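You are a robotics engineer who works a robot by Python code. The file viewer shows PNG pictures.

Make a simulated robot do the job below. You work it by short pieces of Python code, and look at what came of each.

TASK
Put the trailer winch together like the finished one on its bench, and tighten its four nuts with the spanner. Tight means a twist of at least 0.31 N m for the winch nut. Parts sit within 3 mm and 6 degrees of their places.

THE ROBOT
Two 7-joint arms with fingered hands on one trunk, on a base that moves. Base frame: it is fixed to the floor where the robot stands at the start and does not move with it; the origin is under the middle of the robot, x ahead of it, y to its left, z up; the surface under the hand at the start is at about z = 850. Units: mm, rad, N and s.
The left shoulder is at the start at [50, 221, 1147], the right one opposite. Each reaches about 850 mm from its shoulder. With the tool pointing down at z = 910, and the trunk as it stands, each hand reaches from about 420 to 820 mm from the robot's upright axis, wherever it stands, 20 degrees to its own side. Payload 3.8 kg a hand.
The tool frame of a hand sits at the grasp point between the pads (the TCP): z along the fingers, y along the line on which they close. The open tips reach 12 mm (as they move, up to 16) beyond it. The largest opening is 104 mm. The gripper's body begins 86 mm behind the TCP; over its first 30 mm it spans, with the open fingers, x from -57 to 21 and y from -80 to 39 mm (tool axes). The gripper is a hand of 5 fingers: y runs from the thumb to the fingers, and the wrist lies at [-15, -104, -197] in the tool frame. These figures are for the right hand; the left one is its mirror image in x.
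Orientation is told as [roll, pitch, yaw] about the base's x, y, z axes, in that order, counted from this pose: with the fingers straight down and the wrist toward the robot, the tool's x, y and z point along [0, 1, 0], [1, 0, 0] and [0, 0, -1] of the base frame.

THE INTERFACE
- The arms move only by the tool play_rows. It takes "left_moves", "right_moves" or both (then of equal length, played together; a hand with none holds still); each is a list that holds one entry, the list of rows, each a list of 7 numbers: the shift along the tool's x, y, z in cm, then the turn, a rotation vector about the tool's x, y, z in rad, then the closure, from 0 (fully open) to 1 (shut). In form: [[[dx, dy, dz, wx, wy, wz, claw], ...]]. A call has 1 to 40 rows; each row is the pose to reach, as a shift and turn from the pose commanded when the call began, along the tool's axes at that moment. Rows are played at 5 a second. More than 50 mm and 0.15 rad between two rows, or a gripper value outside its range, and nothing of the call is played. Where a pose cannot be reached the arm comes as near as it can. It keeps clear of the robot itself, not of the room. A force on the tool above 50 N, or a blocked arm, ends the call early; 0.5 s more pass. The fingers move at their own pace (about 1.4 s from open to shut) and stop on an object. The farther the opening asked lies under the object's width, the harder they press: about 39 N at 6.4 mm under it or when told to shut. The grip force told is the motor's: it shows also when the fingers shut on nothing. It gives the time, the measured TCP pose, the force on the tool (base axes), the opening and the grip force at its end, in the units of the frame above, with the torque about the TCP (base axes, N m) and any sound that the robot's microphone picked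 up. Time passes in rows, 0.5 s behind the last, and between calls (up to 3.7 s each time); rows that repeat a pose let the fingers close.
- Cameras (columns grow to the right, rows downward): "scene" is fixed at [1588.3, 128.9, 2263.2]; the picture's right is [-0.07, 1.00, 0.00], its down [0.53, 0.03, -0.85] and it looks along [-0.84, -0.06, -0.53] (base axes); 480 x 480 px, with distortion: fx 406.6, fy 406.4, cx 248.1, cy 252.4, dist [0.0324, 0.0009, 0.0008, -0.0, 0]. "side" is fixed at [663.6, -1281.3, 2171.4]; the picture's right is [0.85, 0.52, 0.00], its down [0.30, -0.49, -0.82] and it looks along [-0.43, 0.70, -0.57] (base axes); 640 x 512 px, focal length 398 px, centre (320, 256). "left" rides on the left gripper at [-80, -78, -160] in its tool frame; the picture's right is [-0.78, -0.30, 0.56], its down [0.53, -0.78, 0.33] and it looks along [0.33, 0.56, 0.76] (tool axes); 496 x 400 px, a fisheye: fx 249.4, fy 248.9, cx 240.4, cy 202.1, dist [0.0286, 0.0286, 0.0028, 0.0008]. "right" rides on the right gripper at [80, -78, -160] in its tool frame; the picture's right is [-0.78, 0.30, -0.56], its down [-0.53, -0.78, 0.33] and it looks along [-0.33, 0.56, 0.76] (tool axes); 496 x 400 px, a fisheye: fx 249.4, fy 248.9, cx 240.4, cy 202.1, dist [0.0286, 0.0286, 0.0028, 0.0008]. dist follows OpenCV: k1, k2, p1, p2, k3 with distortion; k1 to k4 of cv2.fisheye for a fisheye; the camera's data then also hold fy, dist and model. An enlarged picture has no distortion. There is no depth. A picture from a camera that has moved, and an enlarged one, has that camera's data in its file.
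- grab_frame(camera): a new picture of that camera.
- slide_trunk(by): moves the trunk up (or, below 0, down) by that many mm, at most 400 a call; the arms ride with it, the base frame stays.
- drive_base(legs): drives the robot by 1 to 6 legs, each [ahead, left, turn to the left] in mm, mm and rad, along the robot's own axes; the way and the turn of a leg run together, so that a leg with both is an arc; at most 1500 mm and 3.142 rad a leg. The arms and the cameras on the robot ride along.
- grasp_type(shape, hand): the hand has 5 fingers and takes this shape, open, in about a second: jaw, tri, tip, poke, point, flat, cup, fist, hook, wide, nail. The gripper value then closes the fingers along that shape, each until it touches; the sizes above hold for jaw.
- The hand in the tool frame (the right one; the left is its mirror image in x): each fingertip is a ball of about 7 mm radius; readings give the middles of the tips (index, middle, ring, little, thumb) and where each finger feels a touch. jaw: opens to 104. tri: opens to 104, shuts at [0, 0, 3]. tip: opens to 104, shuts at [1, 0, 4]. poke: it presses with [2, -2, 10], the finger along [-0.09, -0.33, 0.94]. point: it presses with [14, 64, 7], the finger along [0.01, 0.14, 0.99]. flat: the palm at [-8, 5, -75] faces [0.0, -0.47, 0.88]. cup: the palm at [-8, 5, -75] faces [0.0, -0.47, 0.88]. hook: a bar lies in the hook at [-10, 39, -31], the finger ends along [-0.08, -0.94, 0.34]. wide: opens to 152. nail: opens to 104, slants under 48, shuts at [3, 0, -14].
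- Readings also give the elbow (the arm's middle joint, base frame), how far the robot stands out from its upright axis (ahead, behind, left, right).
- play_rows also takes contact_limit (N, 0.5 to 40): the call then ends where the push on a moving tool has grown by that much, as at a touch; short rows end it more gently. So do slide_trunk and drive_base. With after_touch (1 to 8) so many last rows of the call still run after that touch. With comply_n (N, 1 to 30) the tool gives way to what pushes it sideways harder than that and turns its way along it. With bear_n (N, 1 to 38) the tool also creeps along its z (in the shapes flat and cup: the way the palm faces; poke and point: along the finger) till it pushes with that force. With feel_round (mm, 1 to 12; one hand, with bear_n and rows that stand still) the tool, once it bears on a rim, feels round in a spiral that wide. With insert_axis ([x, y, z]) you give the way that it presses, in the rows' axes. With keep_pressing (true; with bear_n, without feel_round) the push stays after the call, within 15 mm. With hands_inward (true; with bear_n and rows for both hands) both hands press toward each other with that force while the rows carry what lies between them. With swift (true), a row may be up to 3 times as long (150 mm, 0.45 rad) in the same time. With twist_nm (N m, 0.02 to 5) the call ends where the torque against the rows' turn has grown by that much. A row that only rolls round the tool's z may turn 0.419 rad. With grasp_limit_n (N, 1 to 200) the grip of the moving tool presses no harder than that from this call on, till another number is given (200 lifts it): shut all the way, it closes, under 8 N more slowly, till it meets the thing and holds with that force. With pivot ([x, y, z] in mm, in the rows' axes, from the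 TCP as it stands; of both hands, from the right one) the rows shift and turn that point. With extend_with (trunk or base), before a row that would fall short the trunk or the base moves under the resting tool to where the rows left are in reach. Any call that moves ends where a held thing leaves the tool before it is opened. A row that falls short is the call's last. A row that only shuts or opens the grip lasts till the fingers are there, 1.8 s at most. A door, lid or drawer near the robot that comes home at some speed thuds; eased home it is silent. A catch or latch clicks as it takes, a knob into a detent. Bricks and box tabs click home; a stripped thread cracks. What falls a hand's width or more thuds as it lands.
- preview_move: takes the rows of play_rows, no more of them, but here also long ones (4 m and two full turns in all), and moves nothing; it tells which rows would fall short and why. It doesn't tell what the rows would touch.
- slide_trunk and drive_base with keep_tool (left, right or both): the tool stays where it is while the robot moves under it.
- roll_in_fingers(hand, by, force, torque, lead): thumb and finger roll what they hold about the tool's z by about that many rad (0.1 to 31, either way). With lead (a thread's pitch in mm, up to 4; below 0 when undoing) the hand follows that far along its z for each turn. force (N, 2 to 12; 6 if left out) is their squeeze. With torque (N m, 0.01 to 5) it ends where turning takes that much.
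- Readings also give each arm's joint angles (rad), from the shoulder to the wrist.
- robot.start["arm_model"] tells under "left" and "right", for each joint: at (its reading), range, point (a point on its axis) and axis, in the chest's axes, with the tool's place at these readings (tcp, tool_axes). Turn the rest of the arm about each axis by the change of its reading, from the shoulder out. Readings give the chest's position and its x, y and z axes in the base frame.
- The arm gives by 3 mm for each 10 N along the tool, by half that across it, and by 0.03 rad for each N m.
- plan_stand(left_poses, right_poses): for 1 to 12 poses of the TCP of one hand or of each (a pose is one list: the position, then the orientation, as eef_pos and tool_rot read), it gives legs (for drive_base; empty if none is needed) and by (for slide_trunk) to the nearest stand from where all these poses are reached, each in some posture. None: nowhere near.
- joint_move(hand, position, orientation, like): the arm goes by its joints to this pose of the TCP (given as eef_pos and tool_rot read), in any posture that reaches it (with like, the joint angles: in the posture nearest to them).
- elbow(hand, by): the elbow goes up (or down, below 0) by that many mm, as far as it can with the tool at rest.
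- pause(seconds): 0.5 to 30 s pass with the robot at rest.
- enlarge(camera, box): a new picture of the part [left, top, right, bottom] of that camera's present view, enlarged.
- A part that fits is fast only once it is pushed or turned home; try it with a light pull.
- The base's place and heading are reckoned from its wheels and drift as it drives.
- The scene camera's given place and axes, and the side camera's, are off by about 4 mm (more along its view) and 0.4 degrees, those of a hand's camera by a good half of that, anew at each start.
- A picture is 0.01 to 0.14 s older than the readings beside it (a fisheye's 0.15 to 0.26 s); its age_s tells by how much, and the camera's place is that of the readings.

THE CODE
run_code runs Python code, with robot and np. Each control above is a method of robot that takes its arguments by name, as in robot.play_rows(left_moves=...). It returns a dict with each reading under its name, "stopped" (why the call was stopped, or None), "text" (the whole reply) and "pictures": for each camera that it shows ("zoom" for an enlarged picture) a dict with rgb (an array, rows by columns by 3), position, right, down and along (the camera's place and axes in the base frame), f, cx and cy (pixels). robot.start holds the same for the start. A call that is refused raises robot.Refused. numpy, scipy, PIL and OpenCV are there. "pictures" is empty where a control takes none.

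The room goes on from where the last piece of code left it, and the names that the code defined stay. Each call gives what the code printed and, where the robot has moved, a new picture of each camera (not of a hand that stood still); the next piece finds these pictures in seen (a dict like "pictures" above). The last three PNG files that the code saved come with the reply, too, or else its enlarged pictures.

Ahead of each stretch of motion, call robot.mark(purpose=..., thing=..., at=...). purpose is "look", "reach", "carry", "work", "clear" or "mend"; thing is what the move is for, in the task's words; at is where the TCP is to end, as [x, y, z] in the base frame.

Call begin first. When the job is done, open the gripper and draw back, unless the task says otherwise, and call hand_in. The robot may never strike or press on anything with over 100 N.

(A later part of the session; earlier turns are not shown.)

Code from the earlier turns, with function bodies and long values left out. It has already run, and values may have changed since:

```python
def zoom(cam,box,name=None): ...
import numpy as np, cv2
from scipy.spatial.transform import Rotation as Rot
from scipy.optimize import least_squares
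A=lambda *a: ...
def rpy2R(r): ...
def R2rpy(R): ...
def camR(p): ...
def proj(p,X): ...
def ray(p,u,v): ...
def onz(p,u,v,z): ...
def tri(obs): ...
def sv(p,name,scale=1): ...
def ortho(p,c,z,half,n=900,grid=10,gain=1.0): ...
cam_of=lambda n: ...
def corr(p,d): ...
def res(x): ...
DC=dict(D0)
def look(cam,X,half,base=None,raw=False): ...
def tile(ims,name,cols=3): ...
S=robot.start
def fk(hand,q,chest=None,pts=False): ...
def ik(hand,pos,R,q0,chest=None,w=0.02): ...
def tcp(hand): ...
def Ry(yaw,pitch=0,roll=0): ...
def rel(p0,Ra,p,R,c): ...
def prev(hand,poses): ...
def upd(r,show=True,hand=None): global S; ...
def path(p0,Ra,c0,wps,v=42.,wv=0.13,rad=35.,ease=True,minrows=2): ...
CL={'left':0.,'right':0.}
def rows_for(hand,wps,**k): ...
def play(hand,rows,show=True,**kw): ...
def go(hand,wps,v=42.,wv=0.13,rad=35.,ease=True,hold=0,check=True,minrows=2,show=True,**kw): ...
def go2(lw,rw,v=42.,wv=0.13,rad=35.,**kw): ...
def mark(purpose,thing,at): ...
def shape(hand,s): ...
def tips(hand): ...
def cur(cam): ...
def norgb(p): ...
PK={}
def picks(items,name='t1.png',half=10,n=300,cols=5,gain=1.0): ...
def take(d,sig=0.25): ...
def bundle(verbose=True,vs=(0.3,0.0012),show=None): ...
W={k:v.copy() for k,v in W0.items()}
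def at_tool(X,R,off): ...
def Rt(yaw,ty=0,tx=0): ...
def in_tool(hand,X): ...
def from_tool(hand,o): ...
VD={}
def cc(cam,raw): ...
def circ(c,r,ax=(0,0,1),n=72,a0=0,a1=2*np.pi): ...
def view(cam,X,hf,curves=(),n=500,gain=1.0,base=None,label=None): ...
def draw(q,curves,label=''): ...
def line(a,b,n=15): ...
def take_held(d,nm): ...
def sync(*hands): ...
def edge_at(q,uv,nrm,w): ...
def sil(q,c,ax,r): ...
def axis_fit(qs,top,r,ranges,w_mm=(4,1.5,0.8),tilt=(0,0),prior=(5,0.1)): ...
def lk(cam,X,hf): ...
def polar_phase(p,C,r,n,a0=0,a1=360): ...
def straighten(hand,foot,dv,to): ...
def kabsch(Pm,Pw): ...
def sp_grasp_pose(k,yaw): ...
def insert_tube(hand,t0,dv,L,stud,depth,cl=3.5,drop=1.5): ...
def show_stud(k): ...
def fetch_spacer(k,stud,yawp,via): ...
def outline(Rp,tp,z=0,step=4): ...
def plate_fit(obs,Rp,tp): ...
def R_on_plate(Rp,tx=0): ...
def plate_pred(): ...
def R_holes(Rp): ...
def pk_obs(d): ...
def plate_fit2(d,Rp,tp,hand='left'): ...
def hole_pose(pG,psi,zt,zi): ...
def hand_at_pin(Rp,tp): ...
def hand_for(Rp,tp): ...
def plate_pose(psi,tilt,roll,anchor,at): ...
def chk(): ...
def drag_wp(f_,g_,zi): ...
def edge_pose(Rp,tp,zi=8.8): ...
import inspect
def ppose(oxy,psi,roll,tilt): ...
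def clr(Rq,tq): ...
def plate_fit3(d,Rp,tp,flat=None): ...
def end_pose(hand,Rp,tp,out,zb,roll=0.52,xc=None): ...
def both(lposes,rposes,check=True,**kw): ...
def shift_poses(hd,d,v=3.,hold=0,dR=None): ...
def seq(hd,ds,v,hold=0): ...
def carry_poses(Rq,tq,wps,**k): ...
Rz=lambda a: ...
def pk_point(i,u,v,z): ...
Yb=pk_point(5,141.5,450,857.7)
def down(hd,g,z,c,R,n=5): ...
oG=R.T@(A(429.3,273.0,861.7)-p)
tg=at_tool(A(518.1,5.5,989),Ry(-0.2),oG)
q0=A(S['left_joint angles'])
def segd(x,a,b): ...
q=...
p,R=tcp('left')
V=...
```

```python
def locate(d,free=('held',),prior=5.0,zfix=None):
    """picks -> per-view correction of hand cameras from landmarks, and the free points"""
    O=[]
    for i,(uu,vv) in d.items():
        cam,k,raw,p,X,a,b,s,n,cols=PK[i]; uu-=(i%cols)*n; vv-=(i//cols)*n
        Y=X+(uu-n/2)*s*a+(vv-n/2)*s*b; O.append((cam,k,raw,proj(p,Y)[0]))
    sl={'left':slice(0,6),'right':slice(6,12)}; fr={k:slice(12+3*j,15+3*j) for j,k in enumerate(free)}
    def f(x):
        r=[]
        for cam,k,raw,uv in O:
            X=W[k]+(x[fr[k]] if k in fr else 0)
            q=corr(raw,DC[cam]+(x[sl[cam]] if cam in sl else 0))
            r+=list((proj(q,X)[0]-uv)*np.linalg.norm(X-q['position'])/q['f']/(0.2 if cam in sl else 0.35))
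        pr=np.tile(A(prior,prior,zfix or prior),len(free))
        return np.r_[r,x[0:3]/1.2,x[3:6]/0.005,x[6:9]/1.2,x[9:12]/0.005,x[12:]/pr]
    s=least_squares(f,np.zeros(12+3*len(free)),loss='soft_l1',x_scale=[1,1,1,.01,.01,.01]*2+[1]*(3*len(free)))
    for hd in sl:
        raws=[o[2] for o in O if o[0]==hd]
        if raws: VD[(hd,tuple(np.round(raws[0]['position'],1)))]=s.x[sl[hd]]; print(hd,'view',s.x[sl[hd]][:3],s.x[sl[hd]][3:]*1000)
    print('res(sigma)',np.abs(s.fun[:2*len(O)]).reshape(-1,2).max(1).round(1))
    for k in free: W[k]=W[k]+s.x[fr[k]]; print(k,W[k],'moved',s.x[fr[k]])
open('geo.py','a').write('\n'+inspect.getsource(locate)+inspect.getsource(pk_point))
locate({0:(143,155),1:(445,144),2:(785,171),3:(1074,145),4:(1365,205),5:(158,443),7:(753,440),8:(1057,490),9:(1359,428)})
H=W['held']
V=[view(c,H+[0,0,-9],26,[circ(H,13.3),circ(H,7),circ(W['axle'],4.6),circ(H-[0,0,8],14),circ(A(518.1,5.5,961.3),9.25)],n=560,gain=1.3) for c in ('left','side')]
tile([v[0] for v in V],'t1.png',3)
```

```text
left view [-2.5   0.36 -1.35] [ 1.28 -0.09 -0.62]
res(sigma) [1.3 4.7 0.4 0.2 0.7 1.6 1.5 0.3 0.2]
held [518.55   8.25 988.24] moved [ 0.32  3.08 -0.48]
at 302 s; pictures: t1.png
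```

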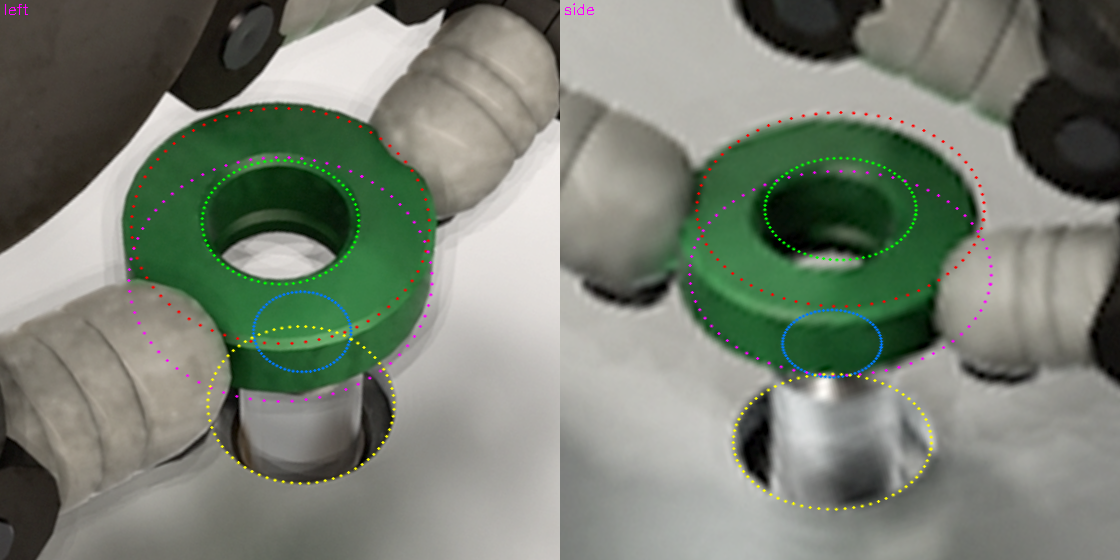

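```python
def ring_fit(qs,c,rings,n0=(0,0,1),ws=(1.5,0.8,0.5),thr=5,fixc=None,excl=None):
    """rings: (radius, depth below top, part) part: 'all','near' (half facing the camera), 'far'. Fits centre and axis."""
    c=A(c); x=np.r_[0,0,0,n0[0],n0[1]].astype(float)
    def mod(x,q):
        n=A(x[3],x[4],1); n/=np.linalg.norm(n); C=c+x[:3]; d=q['position']-C; d-=n*(d@n); d/=np.linalg.norm(d); e=np.cross(n,d); P=[];N=[]
        for r,dz,part in rings:
            t={'all':np.linspace(0,2*np.pi,48,endpoint=False),'near':np.linspace(-1.25,1.25,22),'far':np.pi+np.linspace(-1.35,1.35,24)}[part]
            f=lambda t: proj(q,C-n*dz+r*(np.cos(t)[:,None]*d+np.sin(t)[:,None]*e))
            u=f(t); g=f(t+1e-3)-u; g/=np.linalg.norm(g,axis=1)[:,None]; P.append(u); N.append(np.c_[g[:,1],-g[:,0]])
        return np.vstack(P),np.vstack(N)
    for w in ws:
        E=[]
        for q in qs:
            sc=q['f']/np.linalg.norm(c-q['position']); u,nr=mod(x,q); e,g=edge_at(q,u,nr,w*sc); E.append((e,nr,sc,g>thr))
        def f(x): return np.concatenate([np.sum((mod(x,q)[0]-e)*nr,1)/sc*ok for q,(e,nr,sc,ok) in zip(qs,E)]+[x[:3]/(fixc or 5)*0.3,x[3:]/0.2*0.3])
        s=least_squares(f,x,loss='cauchy',f_scale=0.2); x=s.x
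    n=A(x[3],x[4],1); n/=np.linalg.norm(n); ims=[]
    for q in qs:
        im=q['rgb'].copy()
        for u in mod(x,q)[0]: cv2.circle(im,(int(u[0]*16),int(u[1]*16)),16,(255,0,0),-1,cv2.LINE_AA,4)
        ims.append(im)
    print('centre',c+x[:3],'axis',n.round(3).tolist(),'median res',np.median(np.abs(s.fun[:-5])).round(2))
    return c+x[:3],n,ims
open('geo.py','a').write('\n'+inspect.getsource(ring_fit))
GR=[(14,0.7,'far'),(13.3,0,'near'),(14,8,'near'),(6.3,0.7,'far'),(7,0,'near'),(6.3,11.5,'far')]
c1,n1,i1=ring_fit([V[0][1]],H,GR,n0=(0,-0.12)); c2,n2,i2=ring_fit([V[1][1]],H+[-1.4,0,-1],GR,n0=(0,-0.12))
tile(i1+i2,'t1.png',2)
```

```text
centre [520.03   9.33 986.71] axis [-0.022, -0.028, 0.999] median res 0.07
centre [511.12  62.17 937.74] axis [-0.002, -0.049, 0.999] median res 0.05
at 302 s; pictures: t1.png
```

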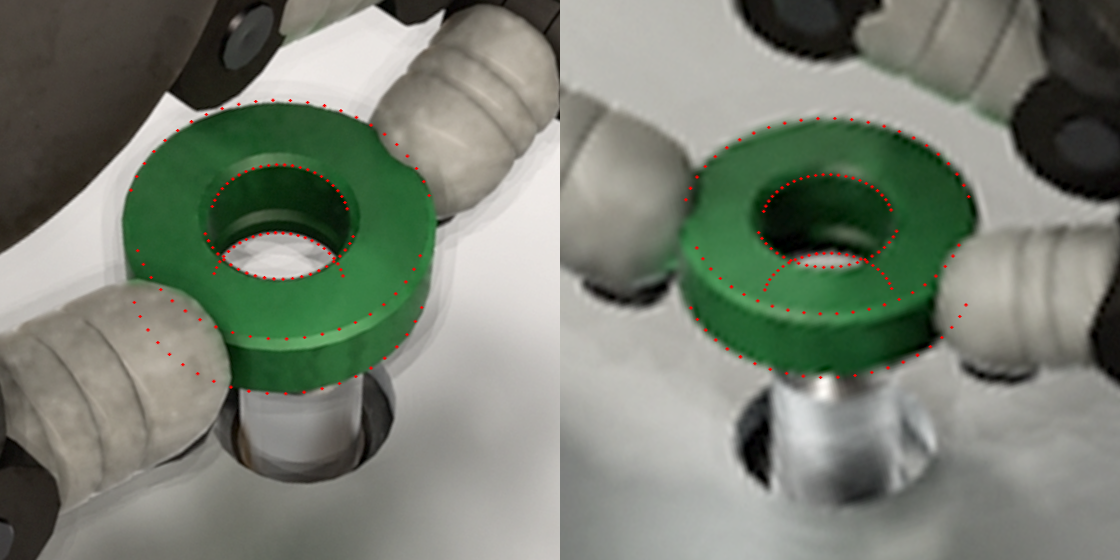

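```python
p,R=tcp('left')
r=go('left',[(p+[0,-2.6,-1.0],R,None),(p+[0,-2.6,-18.5],R,None)],v=4,rad=1,contact_limit=3); sync('left')
p1,_=tcp('left'); print('went',p1-p)
H2=H+(p1-p)
V=[view(c,A(518.1,5.5,968),26,[circ(A(518.1,5.5,969.3),13.3),circ(W['axle'],4.6),circ(A(518.1,5.5,961.3),14)],n=560,gain=1.3) for c in ('left','side')]
tile([v[0] for v in V],'t1.png',3)
```

```text
L t 304.1 pos [518.4, 5.0, 956.0] rot [-0.001, -0.002, -0.199] F [0.4, 0.5, 0.4] T [0.01, 0.02, 0.01] w 22.3 gf 6.4
STOPPED: stopped in row 8 (left hand): the force on the tool changed by as much as was asked; the commanded pose now lies on the row's line, as far along as the tool got
    left_touch: [[-2.2, 13.7, -14.2], -, -, -, [-1.3, -12.9, -14.7]] | right_touch: [[2.1, 15.3, -13.6], -, -, -, [3.7, -14.4, -13.8]] | left joints allow a turn about the tool's z of: [2.094, -1.396] | stopped in row 8 (left hand): the force on the tool changed by as much as was asked; the commanded pose now lies on the row's line, as far along as the tool got
went [ -0.14  -1.43 -15.35]
at 304 s; pictures: scene, left, side, t1.png
```

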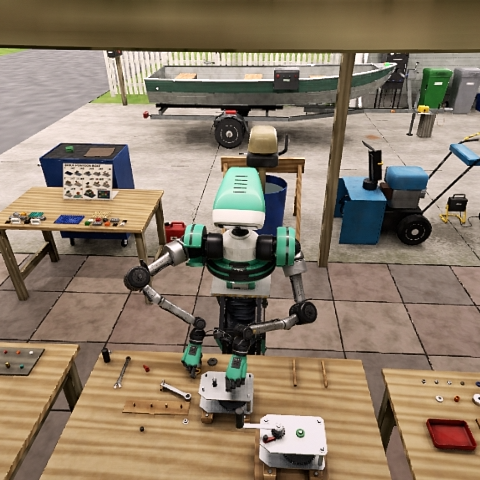

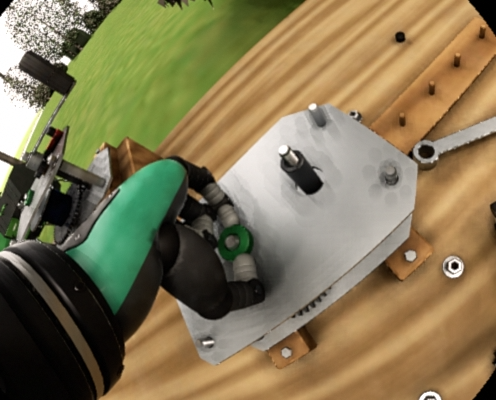

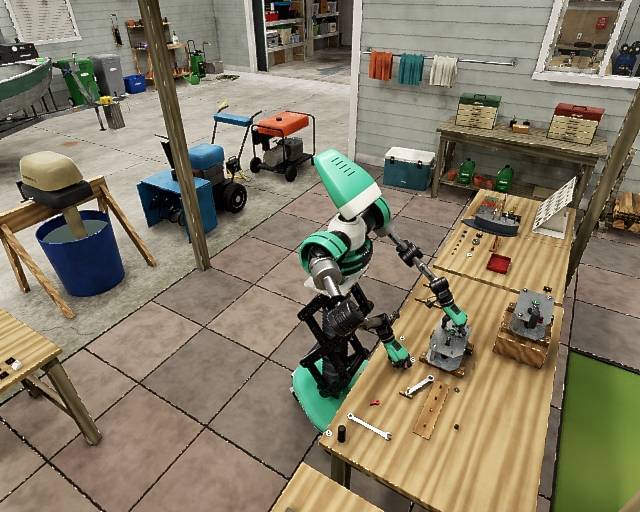

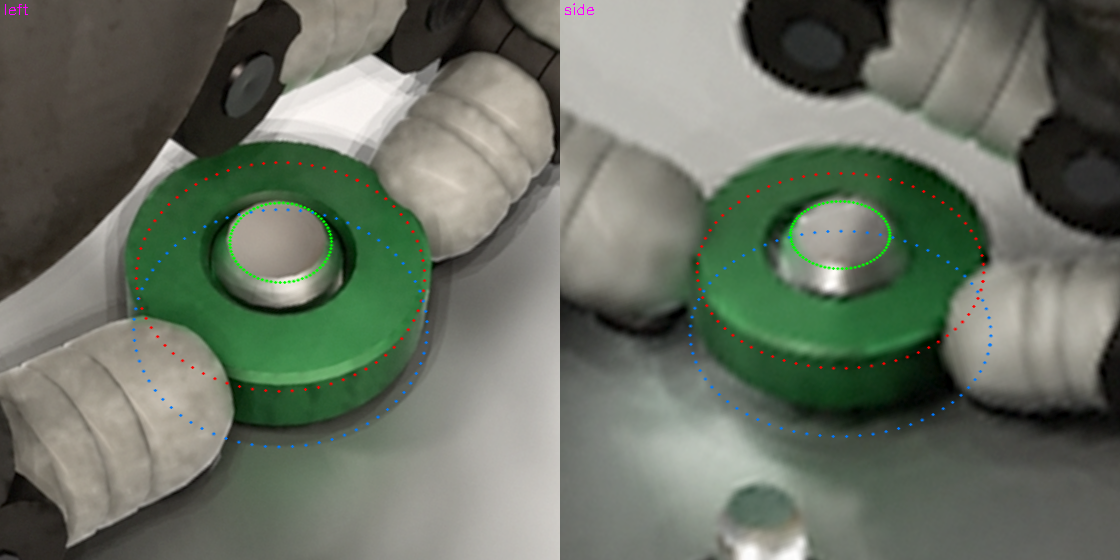

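```python
p,R=tcp('left'); c=1-40/104
mark('clear','green bush',p+[0,0,18])
rows=[rel(p,R,p+[0,0,0.3],R,c)]*2+[rel(p,R,p+[0,0,z],R,c) for z in (5,13,18)]
r=play('left',rows); sync('left')
V=[view(c,A(518.1,5.5,968),26,[circ(A(518.1,5.5,969.3),13.3),circ(W['axle'],4.6),circ(A(518.1,5.5,961.3),14)],n=560,gain=1.3) for c in ('left','side')]
V+=[view('side',W['Faxle']-[0,0,5.5],26,[circ(W['Faxle']-[0,0,4.5],13.3),circ(W['Faxle'],4.6),circ(W['Faxle']-[0,0,12.5],14)],n=560,gain=1.3)]
tile([v[0] for v in V],'t1.png',3)
```

```text
L t 306.3 pos [519.0, 4.4, 973.3] rot [-0.001, -0.002, -0.199] F [0.2, -0.4, -0.5] T [0.02, 0.01, 0.01] w 40.6 gf 0.0
    right_touch: [[1.8, 15.7, -14.2], -, -, -, [2.9, -14.9, -14.7]] | left joints allow a turn about the tool's z of: [2.094, -1.222]
at 306 s; pictures: scene, left, side, t1.png
```

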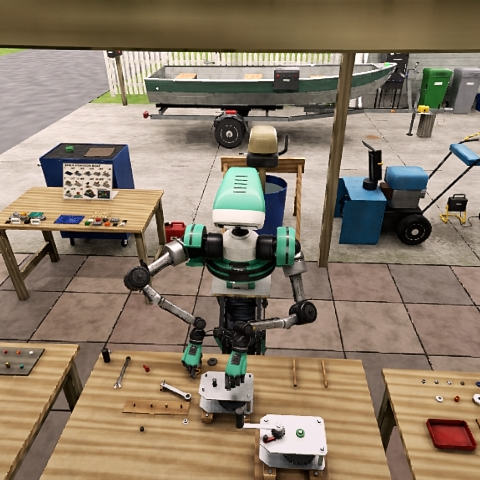

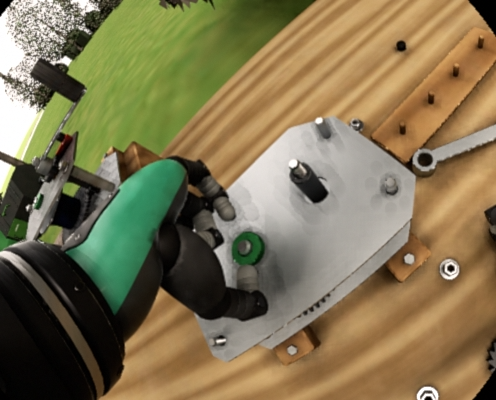

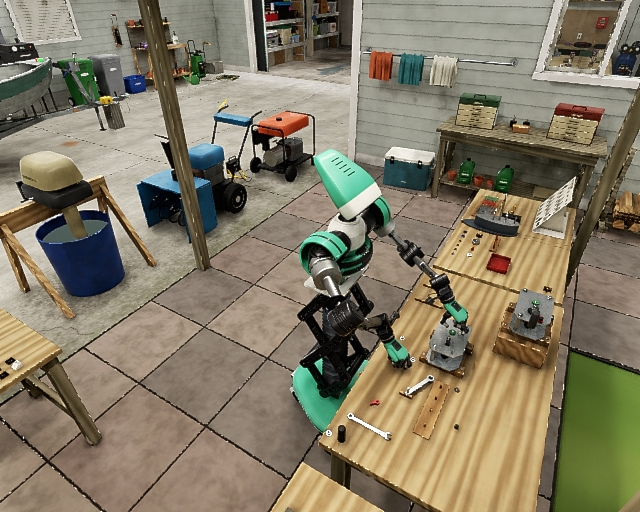

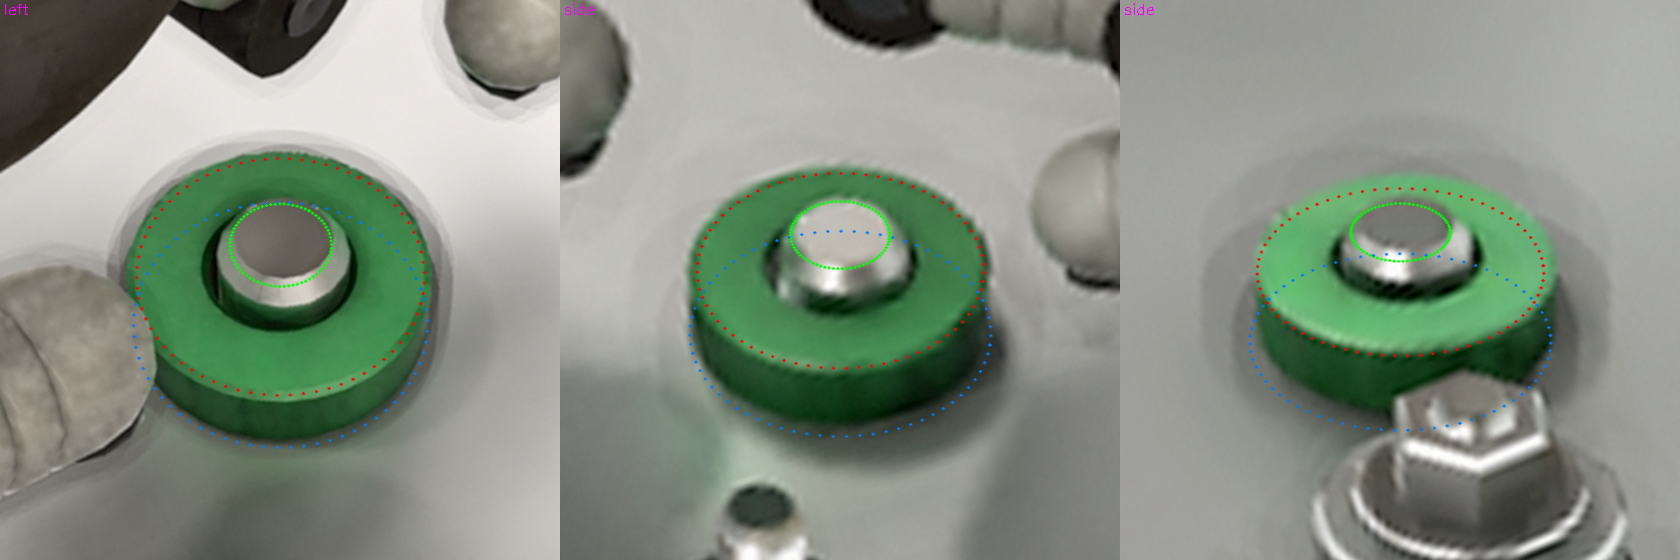

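```python
sync(); p,R=tcp('right')
V=[view('right',Yb,22,[],n=400)]
YR=[(15.5,0.7,'far'),(14.8,0,'near'),(8.3,0.7,'far'),(9,0,'near')]
cY0,nY,ims=ring_fit([V[0][1]],Yb,YR,fixc=1.0)
oY=R.T@(cY0-p); print(oY)
tg=at_tool(A(518.8,-65.3,1017.5),Ry(-0.2),oY)
mark('carry','yellow bush',tg-[0,0,25])
rb=path(p,R,CL['right'],[(p+[0,0,8],R,CL['right'])],v=8,ease=False,minrows=1)
rb+=path(p+[0,0,8],R,CL['right'],[(p+[0,0,50],R,CL['right']),(A(420,-125,1005),Ry(-0.2),CL['right']),(tg+[-8,-5,14],Ry(-0.2),CL['right']),(tg,Ry(-0.2),CL['right'])],v=28,rad=[25,50,12])
pl,Rl=tcp('left')
la=path(pl,Rl,CL['left'],[(pl+[0,10,28],Rl,CL['left']),(A(470,140,1012),Ry(-0.6),CL['left'])],v=30,rad=20)
r=both(la,rb); sync()
p,R=tcp('right'); W['held']=p+R@oY
HP=lambda hf:[('right','held',hf),('left','held',hf),('scene','held',hf),('side','held',hf),('right','sNL',8),('right','axle',10),('right','b2',10),('left','axle',10),('left','sNR',8),('left','b2',10)]
picks(HP(20),gain=1.2)
```

```text
centre [ 363.3  -167.96  857.81] axis [-0.009, 0.012, 1.0] median res 0.05
[  2.4   -0.05 -14.56]
L t 309.5 pos [469.7, 139.8, 1011.8] rot [0.003, -0.002, -0.596] F [0.1, 0.2, -0.2] T [0.0, 0.01, 0.01] w 40.6 gf 0.0
R t 309.5 pos [519.3, -66.4, 1003.9] rot [0.0, 0.0, -0.2] F [0.2, 0.6, -0.9] T [-0.01, 0.01, 0.0] w 24.6 gf 6.0
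    right_touch: [[3.0, 14.8, -13.4], -, -, -, [2.6, -13.8, -8.2]] | left joints allow a turn about the tool's z of: [3.142, -1.222] | right joints allow a turn about the tool's z of: [2.094, -1.047]
at 309 s; pictures: scene, right, left, side, t1.png
```

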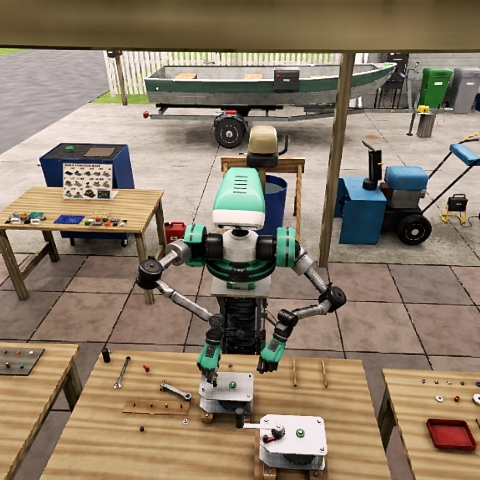

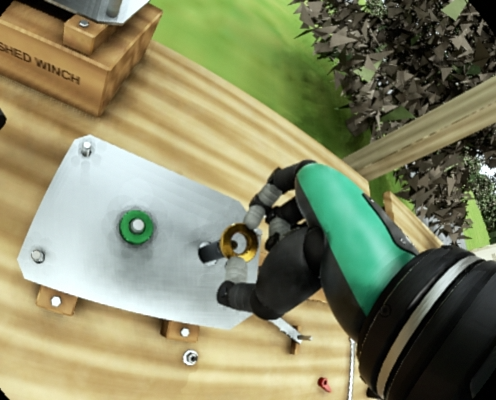

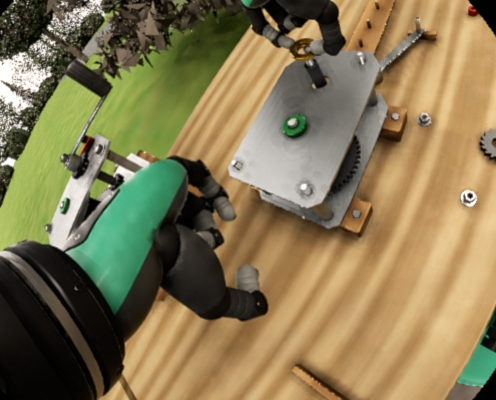

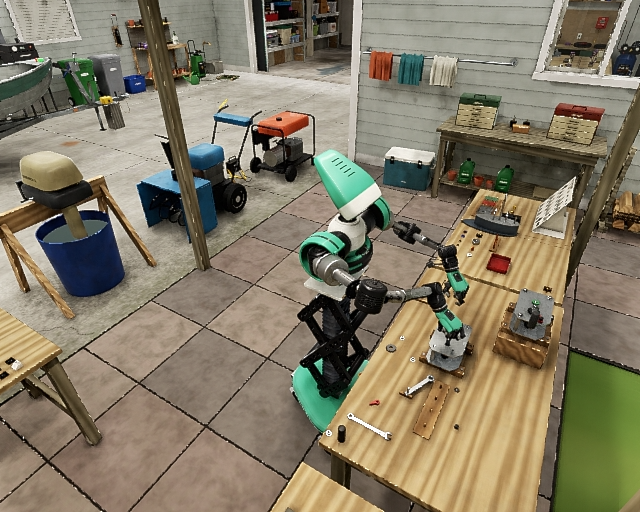

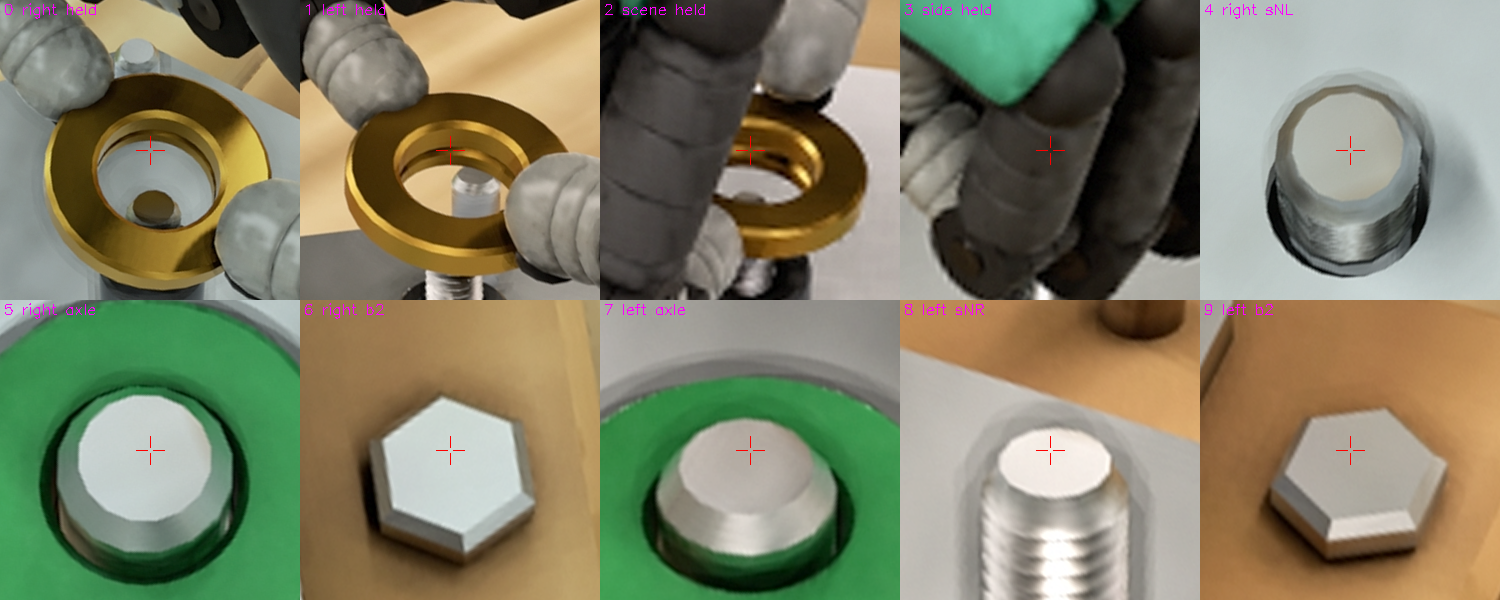

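```python
locate({0:(158,171),1:(461,168),4:(1348,146),5:(144,457),6:(451,467),7:(746,466),8:(1055,463),9:(1361,463)})
H=W['held']
V=[view(c,H,24,[],n=500,gain=1.2) for c in ('right','left','scene')]
YR=[(15.5,0.7,'far'),(14.8,0,'near'),(15.5,4,'near'),(9,0,'all'),(8.3,0.7,'far')]
H,nH,ims=ring_fit([v[1] for v in V[:2]],H,YR,n0=(-0.16,0),fixc=1.0)
ims.append(draw(V[2][1],[circ(H,14.8,nH),circ(H,9,nH)]))
tile(ims,'t1.png',3)
```

```text
left view [ 0.14 -0.7   0.64] [-2.1   1.97 -1.07]
right view [ 0.52  0.09 -1.09] [-0.88 -3.29 -0.7 ]
res(sigma) [0.5 0.3 0.1 0.6 0.2 0.4 0.4 0.2]
held [ 516.74  -64.45 1017.15] moved [-2.25  0.37 -0.84]
centre [ 516.7   -64.73 1017.15] axis [-0.221, 0.075, 0.972] median res 0.08
at 309 s; pictures: t1.png
```

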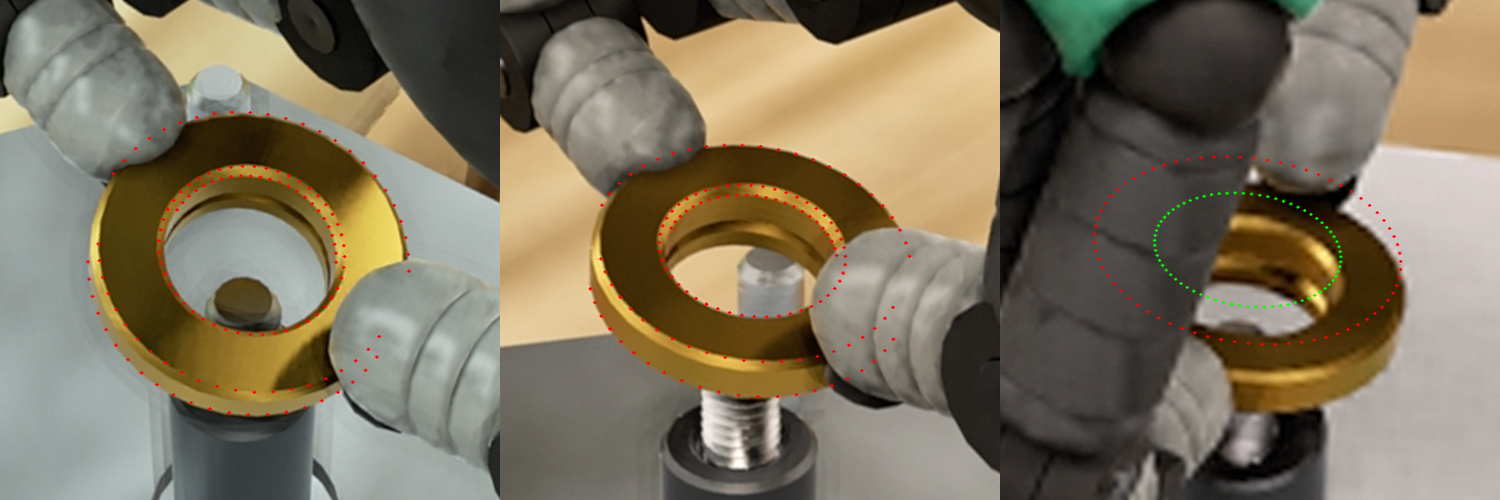

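```python
X,e=tri([(V[0][1],*proj(V[0][1],H)[0]),(V[1][1],*proj(V[1][1],H)[0]),(V[2][1],246,276)]); print(X,e)
H,nH,ims=ring_fit([v[1] for v in V],X,YR,n0=nH[:2],fixc=1.0,ws=(1.0,0.6,0.4))
for im,v in zip(ims,V):
    for u in proj(v[1],np.vstack([circ(W['pin'],2.9,n=20),circ(A(518.8,-65.3,993.4),7.3,n=40)])): cv2.circle(im,(int(u[0]),int(u[1])),1,(0,255,0),-1)
tile(ims,'t1.png',3)
print(in_tool('right',H),S['right_fingertips'])
```

```text
[ 517.77  -65.39 1015.61] [0.54 0.75 1.11]
centre [ 517.16  -65.26 1016.57] axis [-0.231, 0.079, 0.97] median res 0.06
[  1.6   -1.76 -13.14] [[2.6, 18.5, -14.3], [-8.8, -2.0, -59.1], [-24.6, -4.0, -65.9], [-36.4, -5.5, -71.2], [1.8, -19.6, -15.2]]
at 309 s; pictures: t1.png
```

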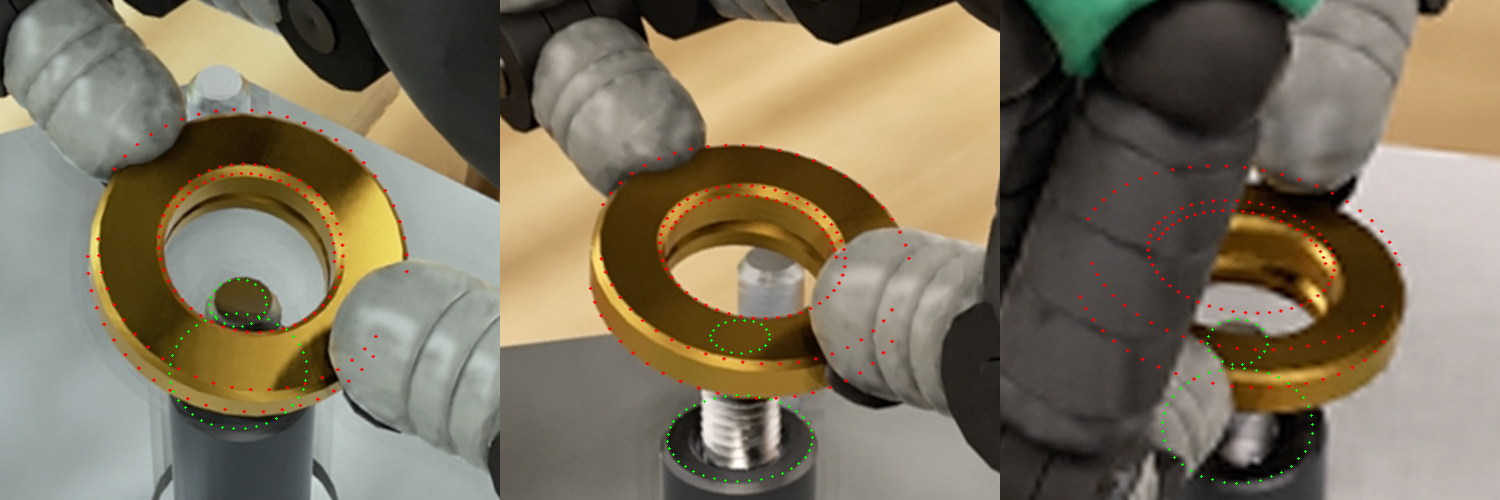

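```python
def level(n):
    a=np.cross(n,[0,0,1.]); s=np.linalg.norm(a); return Rot.from_rotvec(a/max(s,1e-9)*np.arcsin(s)).as_matrix()
H=A(517.7,-65.3,1015.5); p,R=tcp('right'); oY=R.T@(H-p); R2=level(nH)@R
r=go('right',[(at_tool(A(518.6,-65.3,1012),R2,oY),R2,None),(at_tool(A(518.8,-65.3,1003.5),R2,oY),R2,None)],v=5,wv=0.07,rad=2,hold=1,contact_limit=3); sync('right')
p,R=tcp('right'); W['held']=p+R@oY
picks([('right','held',20),('left','held',20),('scene','held',20),('side','held',20),('right','pin',8),('left','pin',8),('scene','pin',8),('right','axle',10),('left','axle',10),('left','sNR',8)],gain=1.2)
```

```text
R t 311.3 pos [517.4, -66.9, 990.6] rot [0.033, 0.245, -0.197] F [0.8, 0.0, -0.4] T [0.0, 0.01, 0.01] w 24.6 gf 5.8
    right_touch: [[2.9, 14.5, -14.2], -, -, -, [3.0, -14.8, -8.5]] | right joints allow a turn about the tool's z of: [1.571, -0.873]
at 311 s; pictures: scene, right, side, t1.png
```

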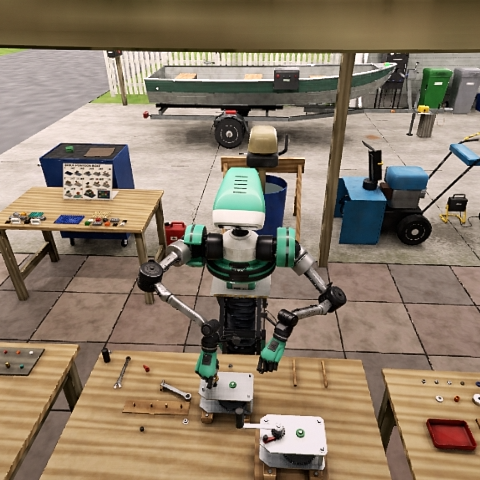

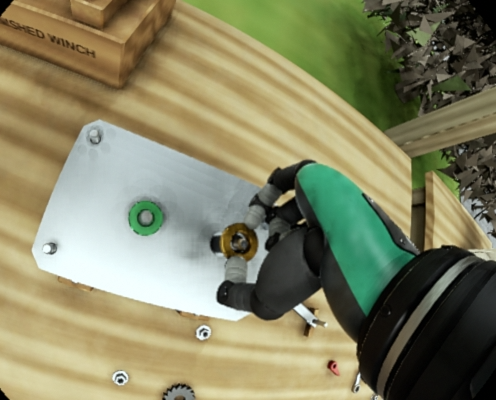

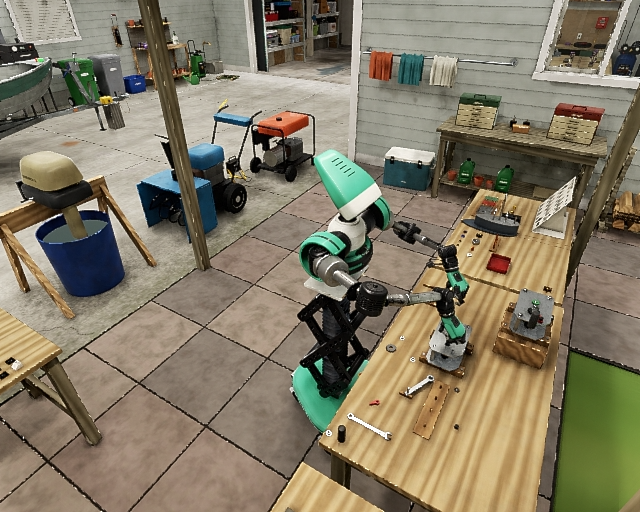

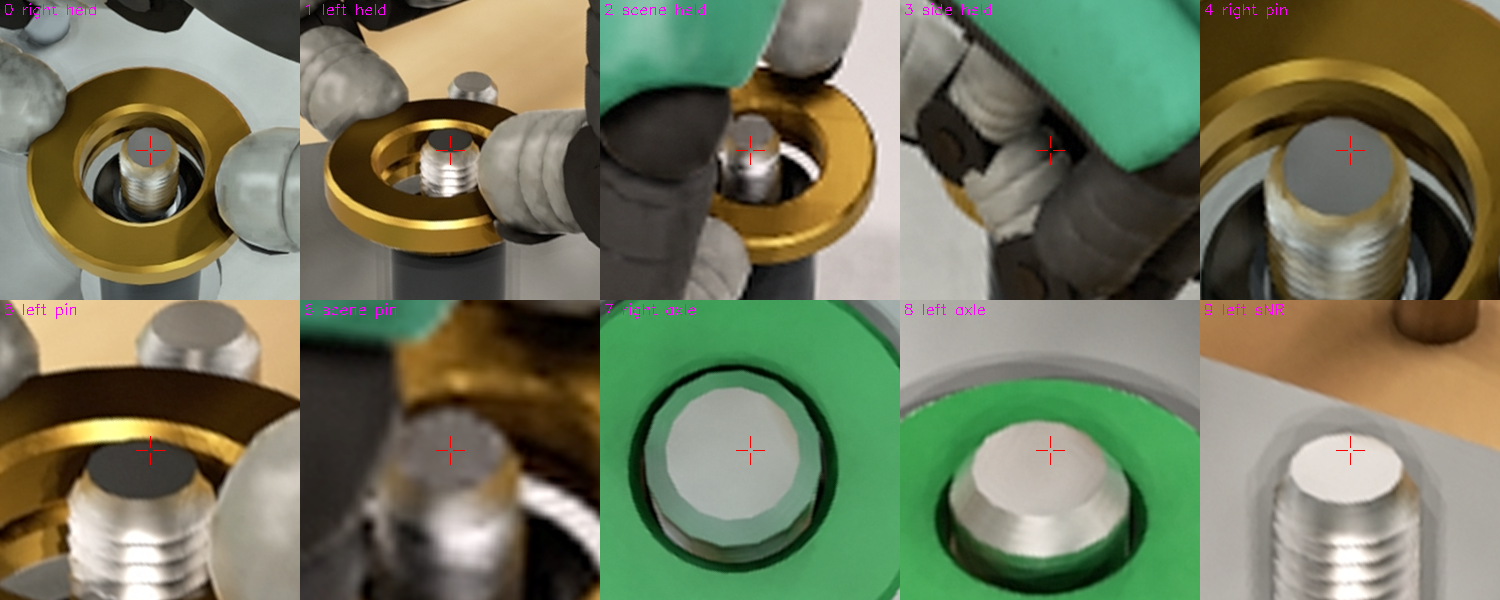

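```python
locate({0:(142,164),1:(440,159),2:(762,150),4:(1339,167),5:(142,469),6:(452,450),7:(732,453),8:(1039,469),9:(1346,468)})
H=W['held']
V=[view(c,H-[0,0,5],24,[],n=500,gain=1.2) for c in ('right','left','scene')]
H,nH,ims=ring_fit([v[1] for v in V],H,YR,fixc=1.0,ws=(1.0,0.6,0.4))
for im,v in zip(ims,V):
    for u in proj(v[1],np.vstack([circ(W['pin'],2.9,n=20),circ(A(518.8,-65.3,992.7),8,n=40),circ(A(518.8,-65.3,961.3),11.2,n=40)])): cv2.circle(im,(int(u[0]),int(u[1])),1,(0,255,0),-1)
tile(ims,'t1.png',3)
print('bottom',H-8*nH)
```

```text
left view [-0.11 -1.03  0.38] [-1.99  0.31 -1.64]
right view [0.53 0.43 0.21] [ 1.33 -1.9   0.75]
res(sigma) [0.2 0.3 0.8 0.2 0.3 0.3 0.1 0.9 0.4]
held [ 519.33  -63.98 1003.03] moved [0.   1.38 0.48]
centre [ 519.66  -64.07 1003.1 ] axis [0.045, 0.008, 0.999] median res 0.1
bottom [519.31 -64.13 995.1 ]
at 311 s; pictures: t1.png
```

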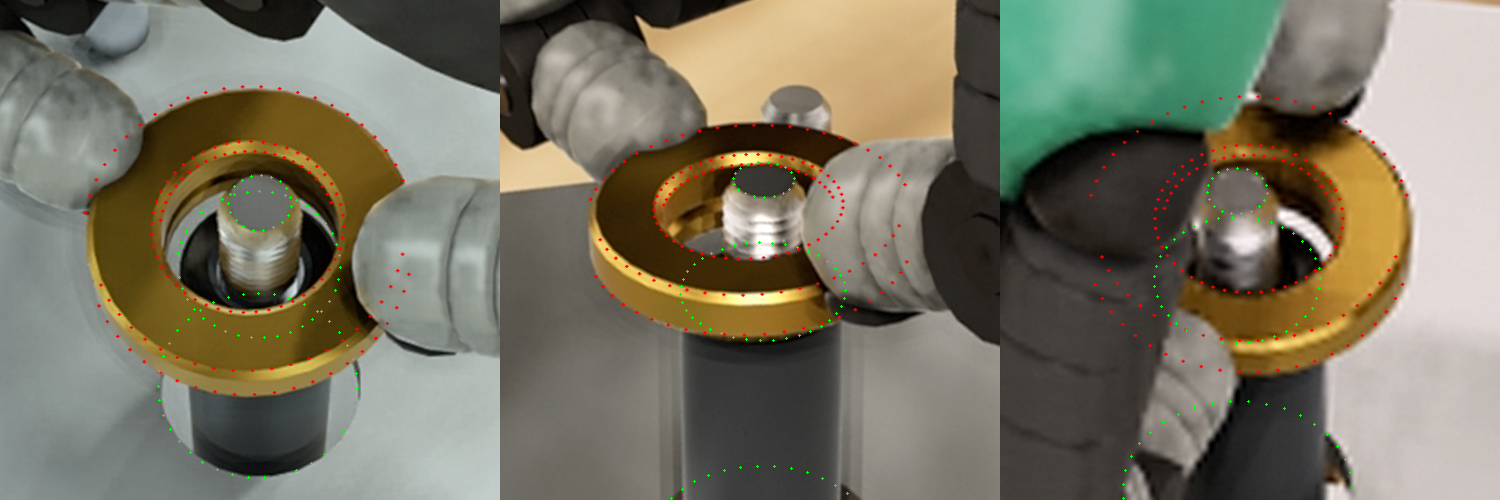

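```python
p,R=tcp('right')
r=go('right',[(p+[-0.6,-1.0,-0.6],R,None),(p+[-0.6,-1.0,-31],R,None)],v=4.5,rad=0.6,contact_limit=2.5,hold=1); sync('right')
p1,_=tcp('right'); print('went',p1-p)
C=A(518.8,-65.3,965.3)
V=[view(c,C+[0,0,10],32,[circ(C,14.8),circ(H+p1-p,14.8)],n=500,gain=1.3) for c in ('right','left','scene')]
tile([v[0] for v in V],'t1.png',3)
```

```text
R t 313.7 pos [516.2, -68.0, 959.5] rot [0.033, 0.244, -0.197] F [0.2, 0.4, 2.0] T [0.0, -0.05, 0.03] w 24.3 gf 6.2
    right_touch: [[2.5, 16.7, -11.1], -, -, -, [0.9, -13.6, -9.3]] | right joints allow a turn about the tool's z of: [1.571, -0.873]
went [ -1.94  -1.67 -30.72]
at 314 s; pictures: scene, right, side, t1.png
```

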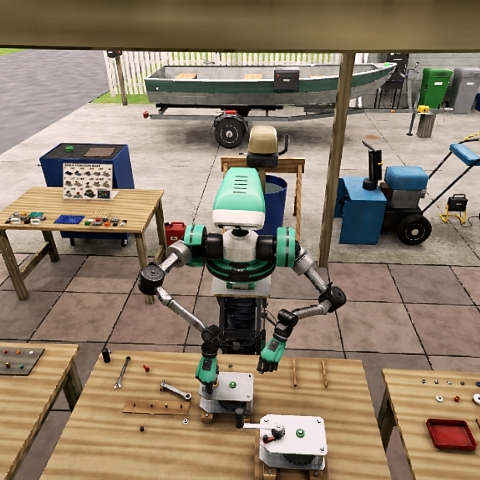

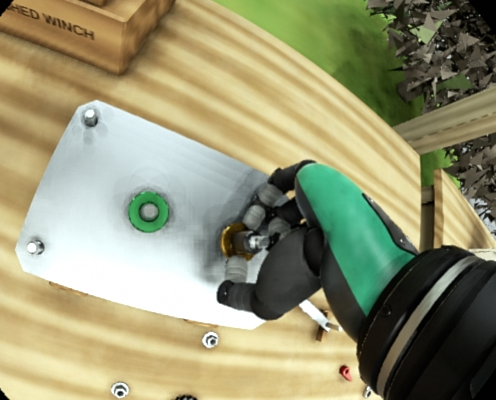

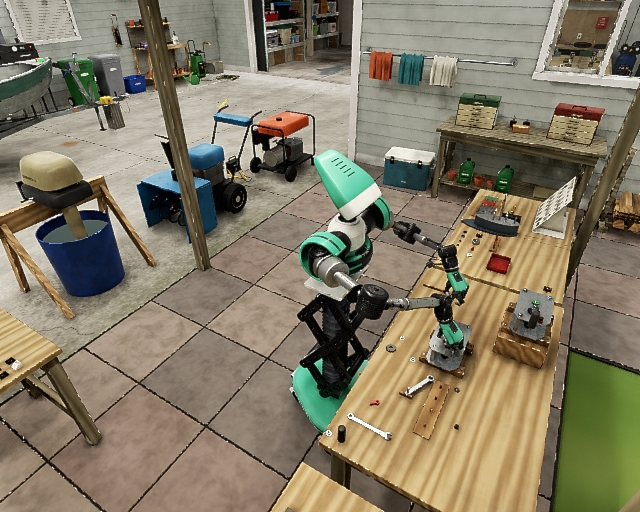

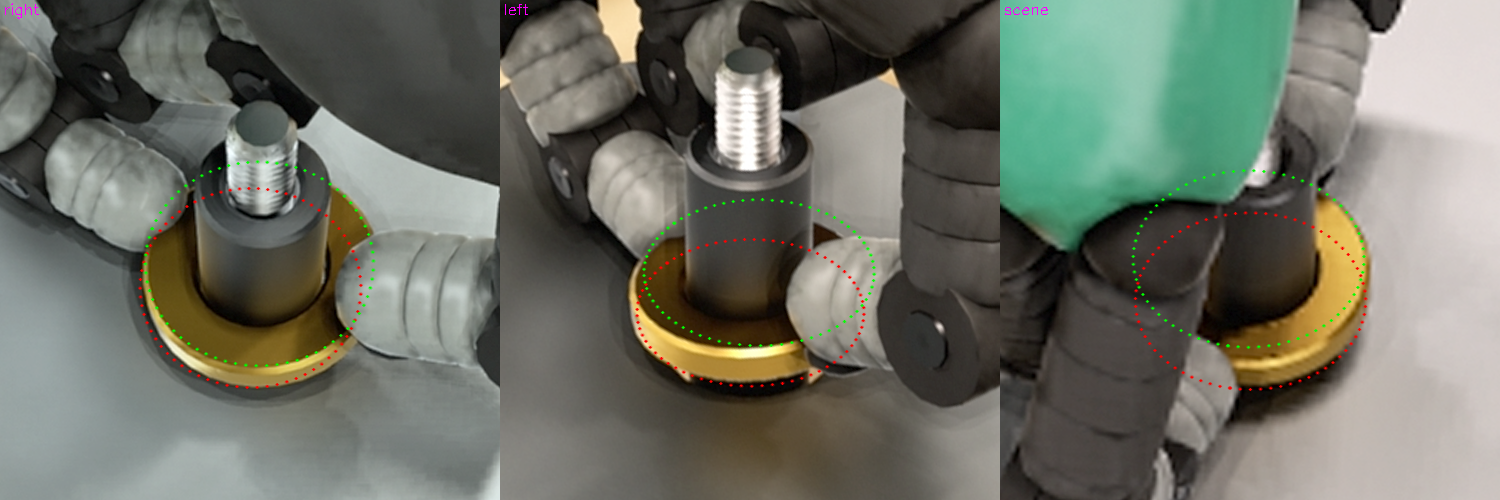

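```python
p,R=tcp('right'); c=1-44/104
mark('clear','yellow bush',p+[0,0,50])
rows=[rel(p,R,p+[0,0,1.5],R,c),rel(p,R,p+[0,-1,5],R,c)]+[rel(p,R,p+[0,-2,z],R,c) for z in (16,32,46,52)]
r=play('right',rows); sync('right')
V=[view(c,C+[0,0,6],28,[circ(C,14.8),circ(C-[0,0,4],15.5,a0=0,a1=6.28,n=30)],n=500,gain=1.3) for c in ('right','left','scene','side')]
tile([v[0] for v in V],'t1.png',4)
```

```text
R t 315.3 pos [516.4, -69.5, 1011.6] rot [0.033, 0.245, -0.197] F [0.4, -0.1, 0.4] T [0.01, -0.04, -0.01] w 43.6 gf 0.2
    right joints allow a turn about the tool's z of: [1.571, -0.873]
at 315 s; pictures: scene, right, side, t1.png
```

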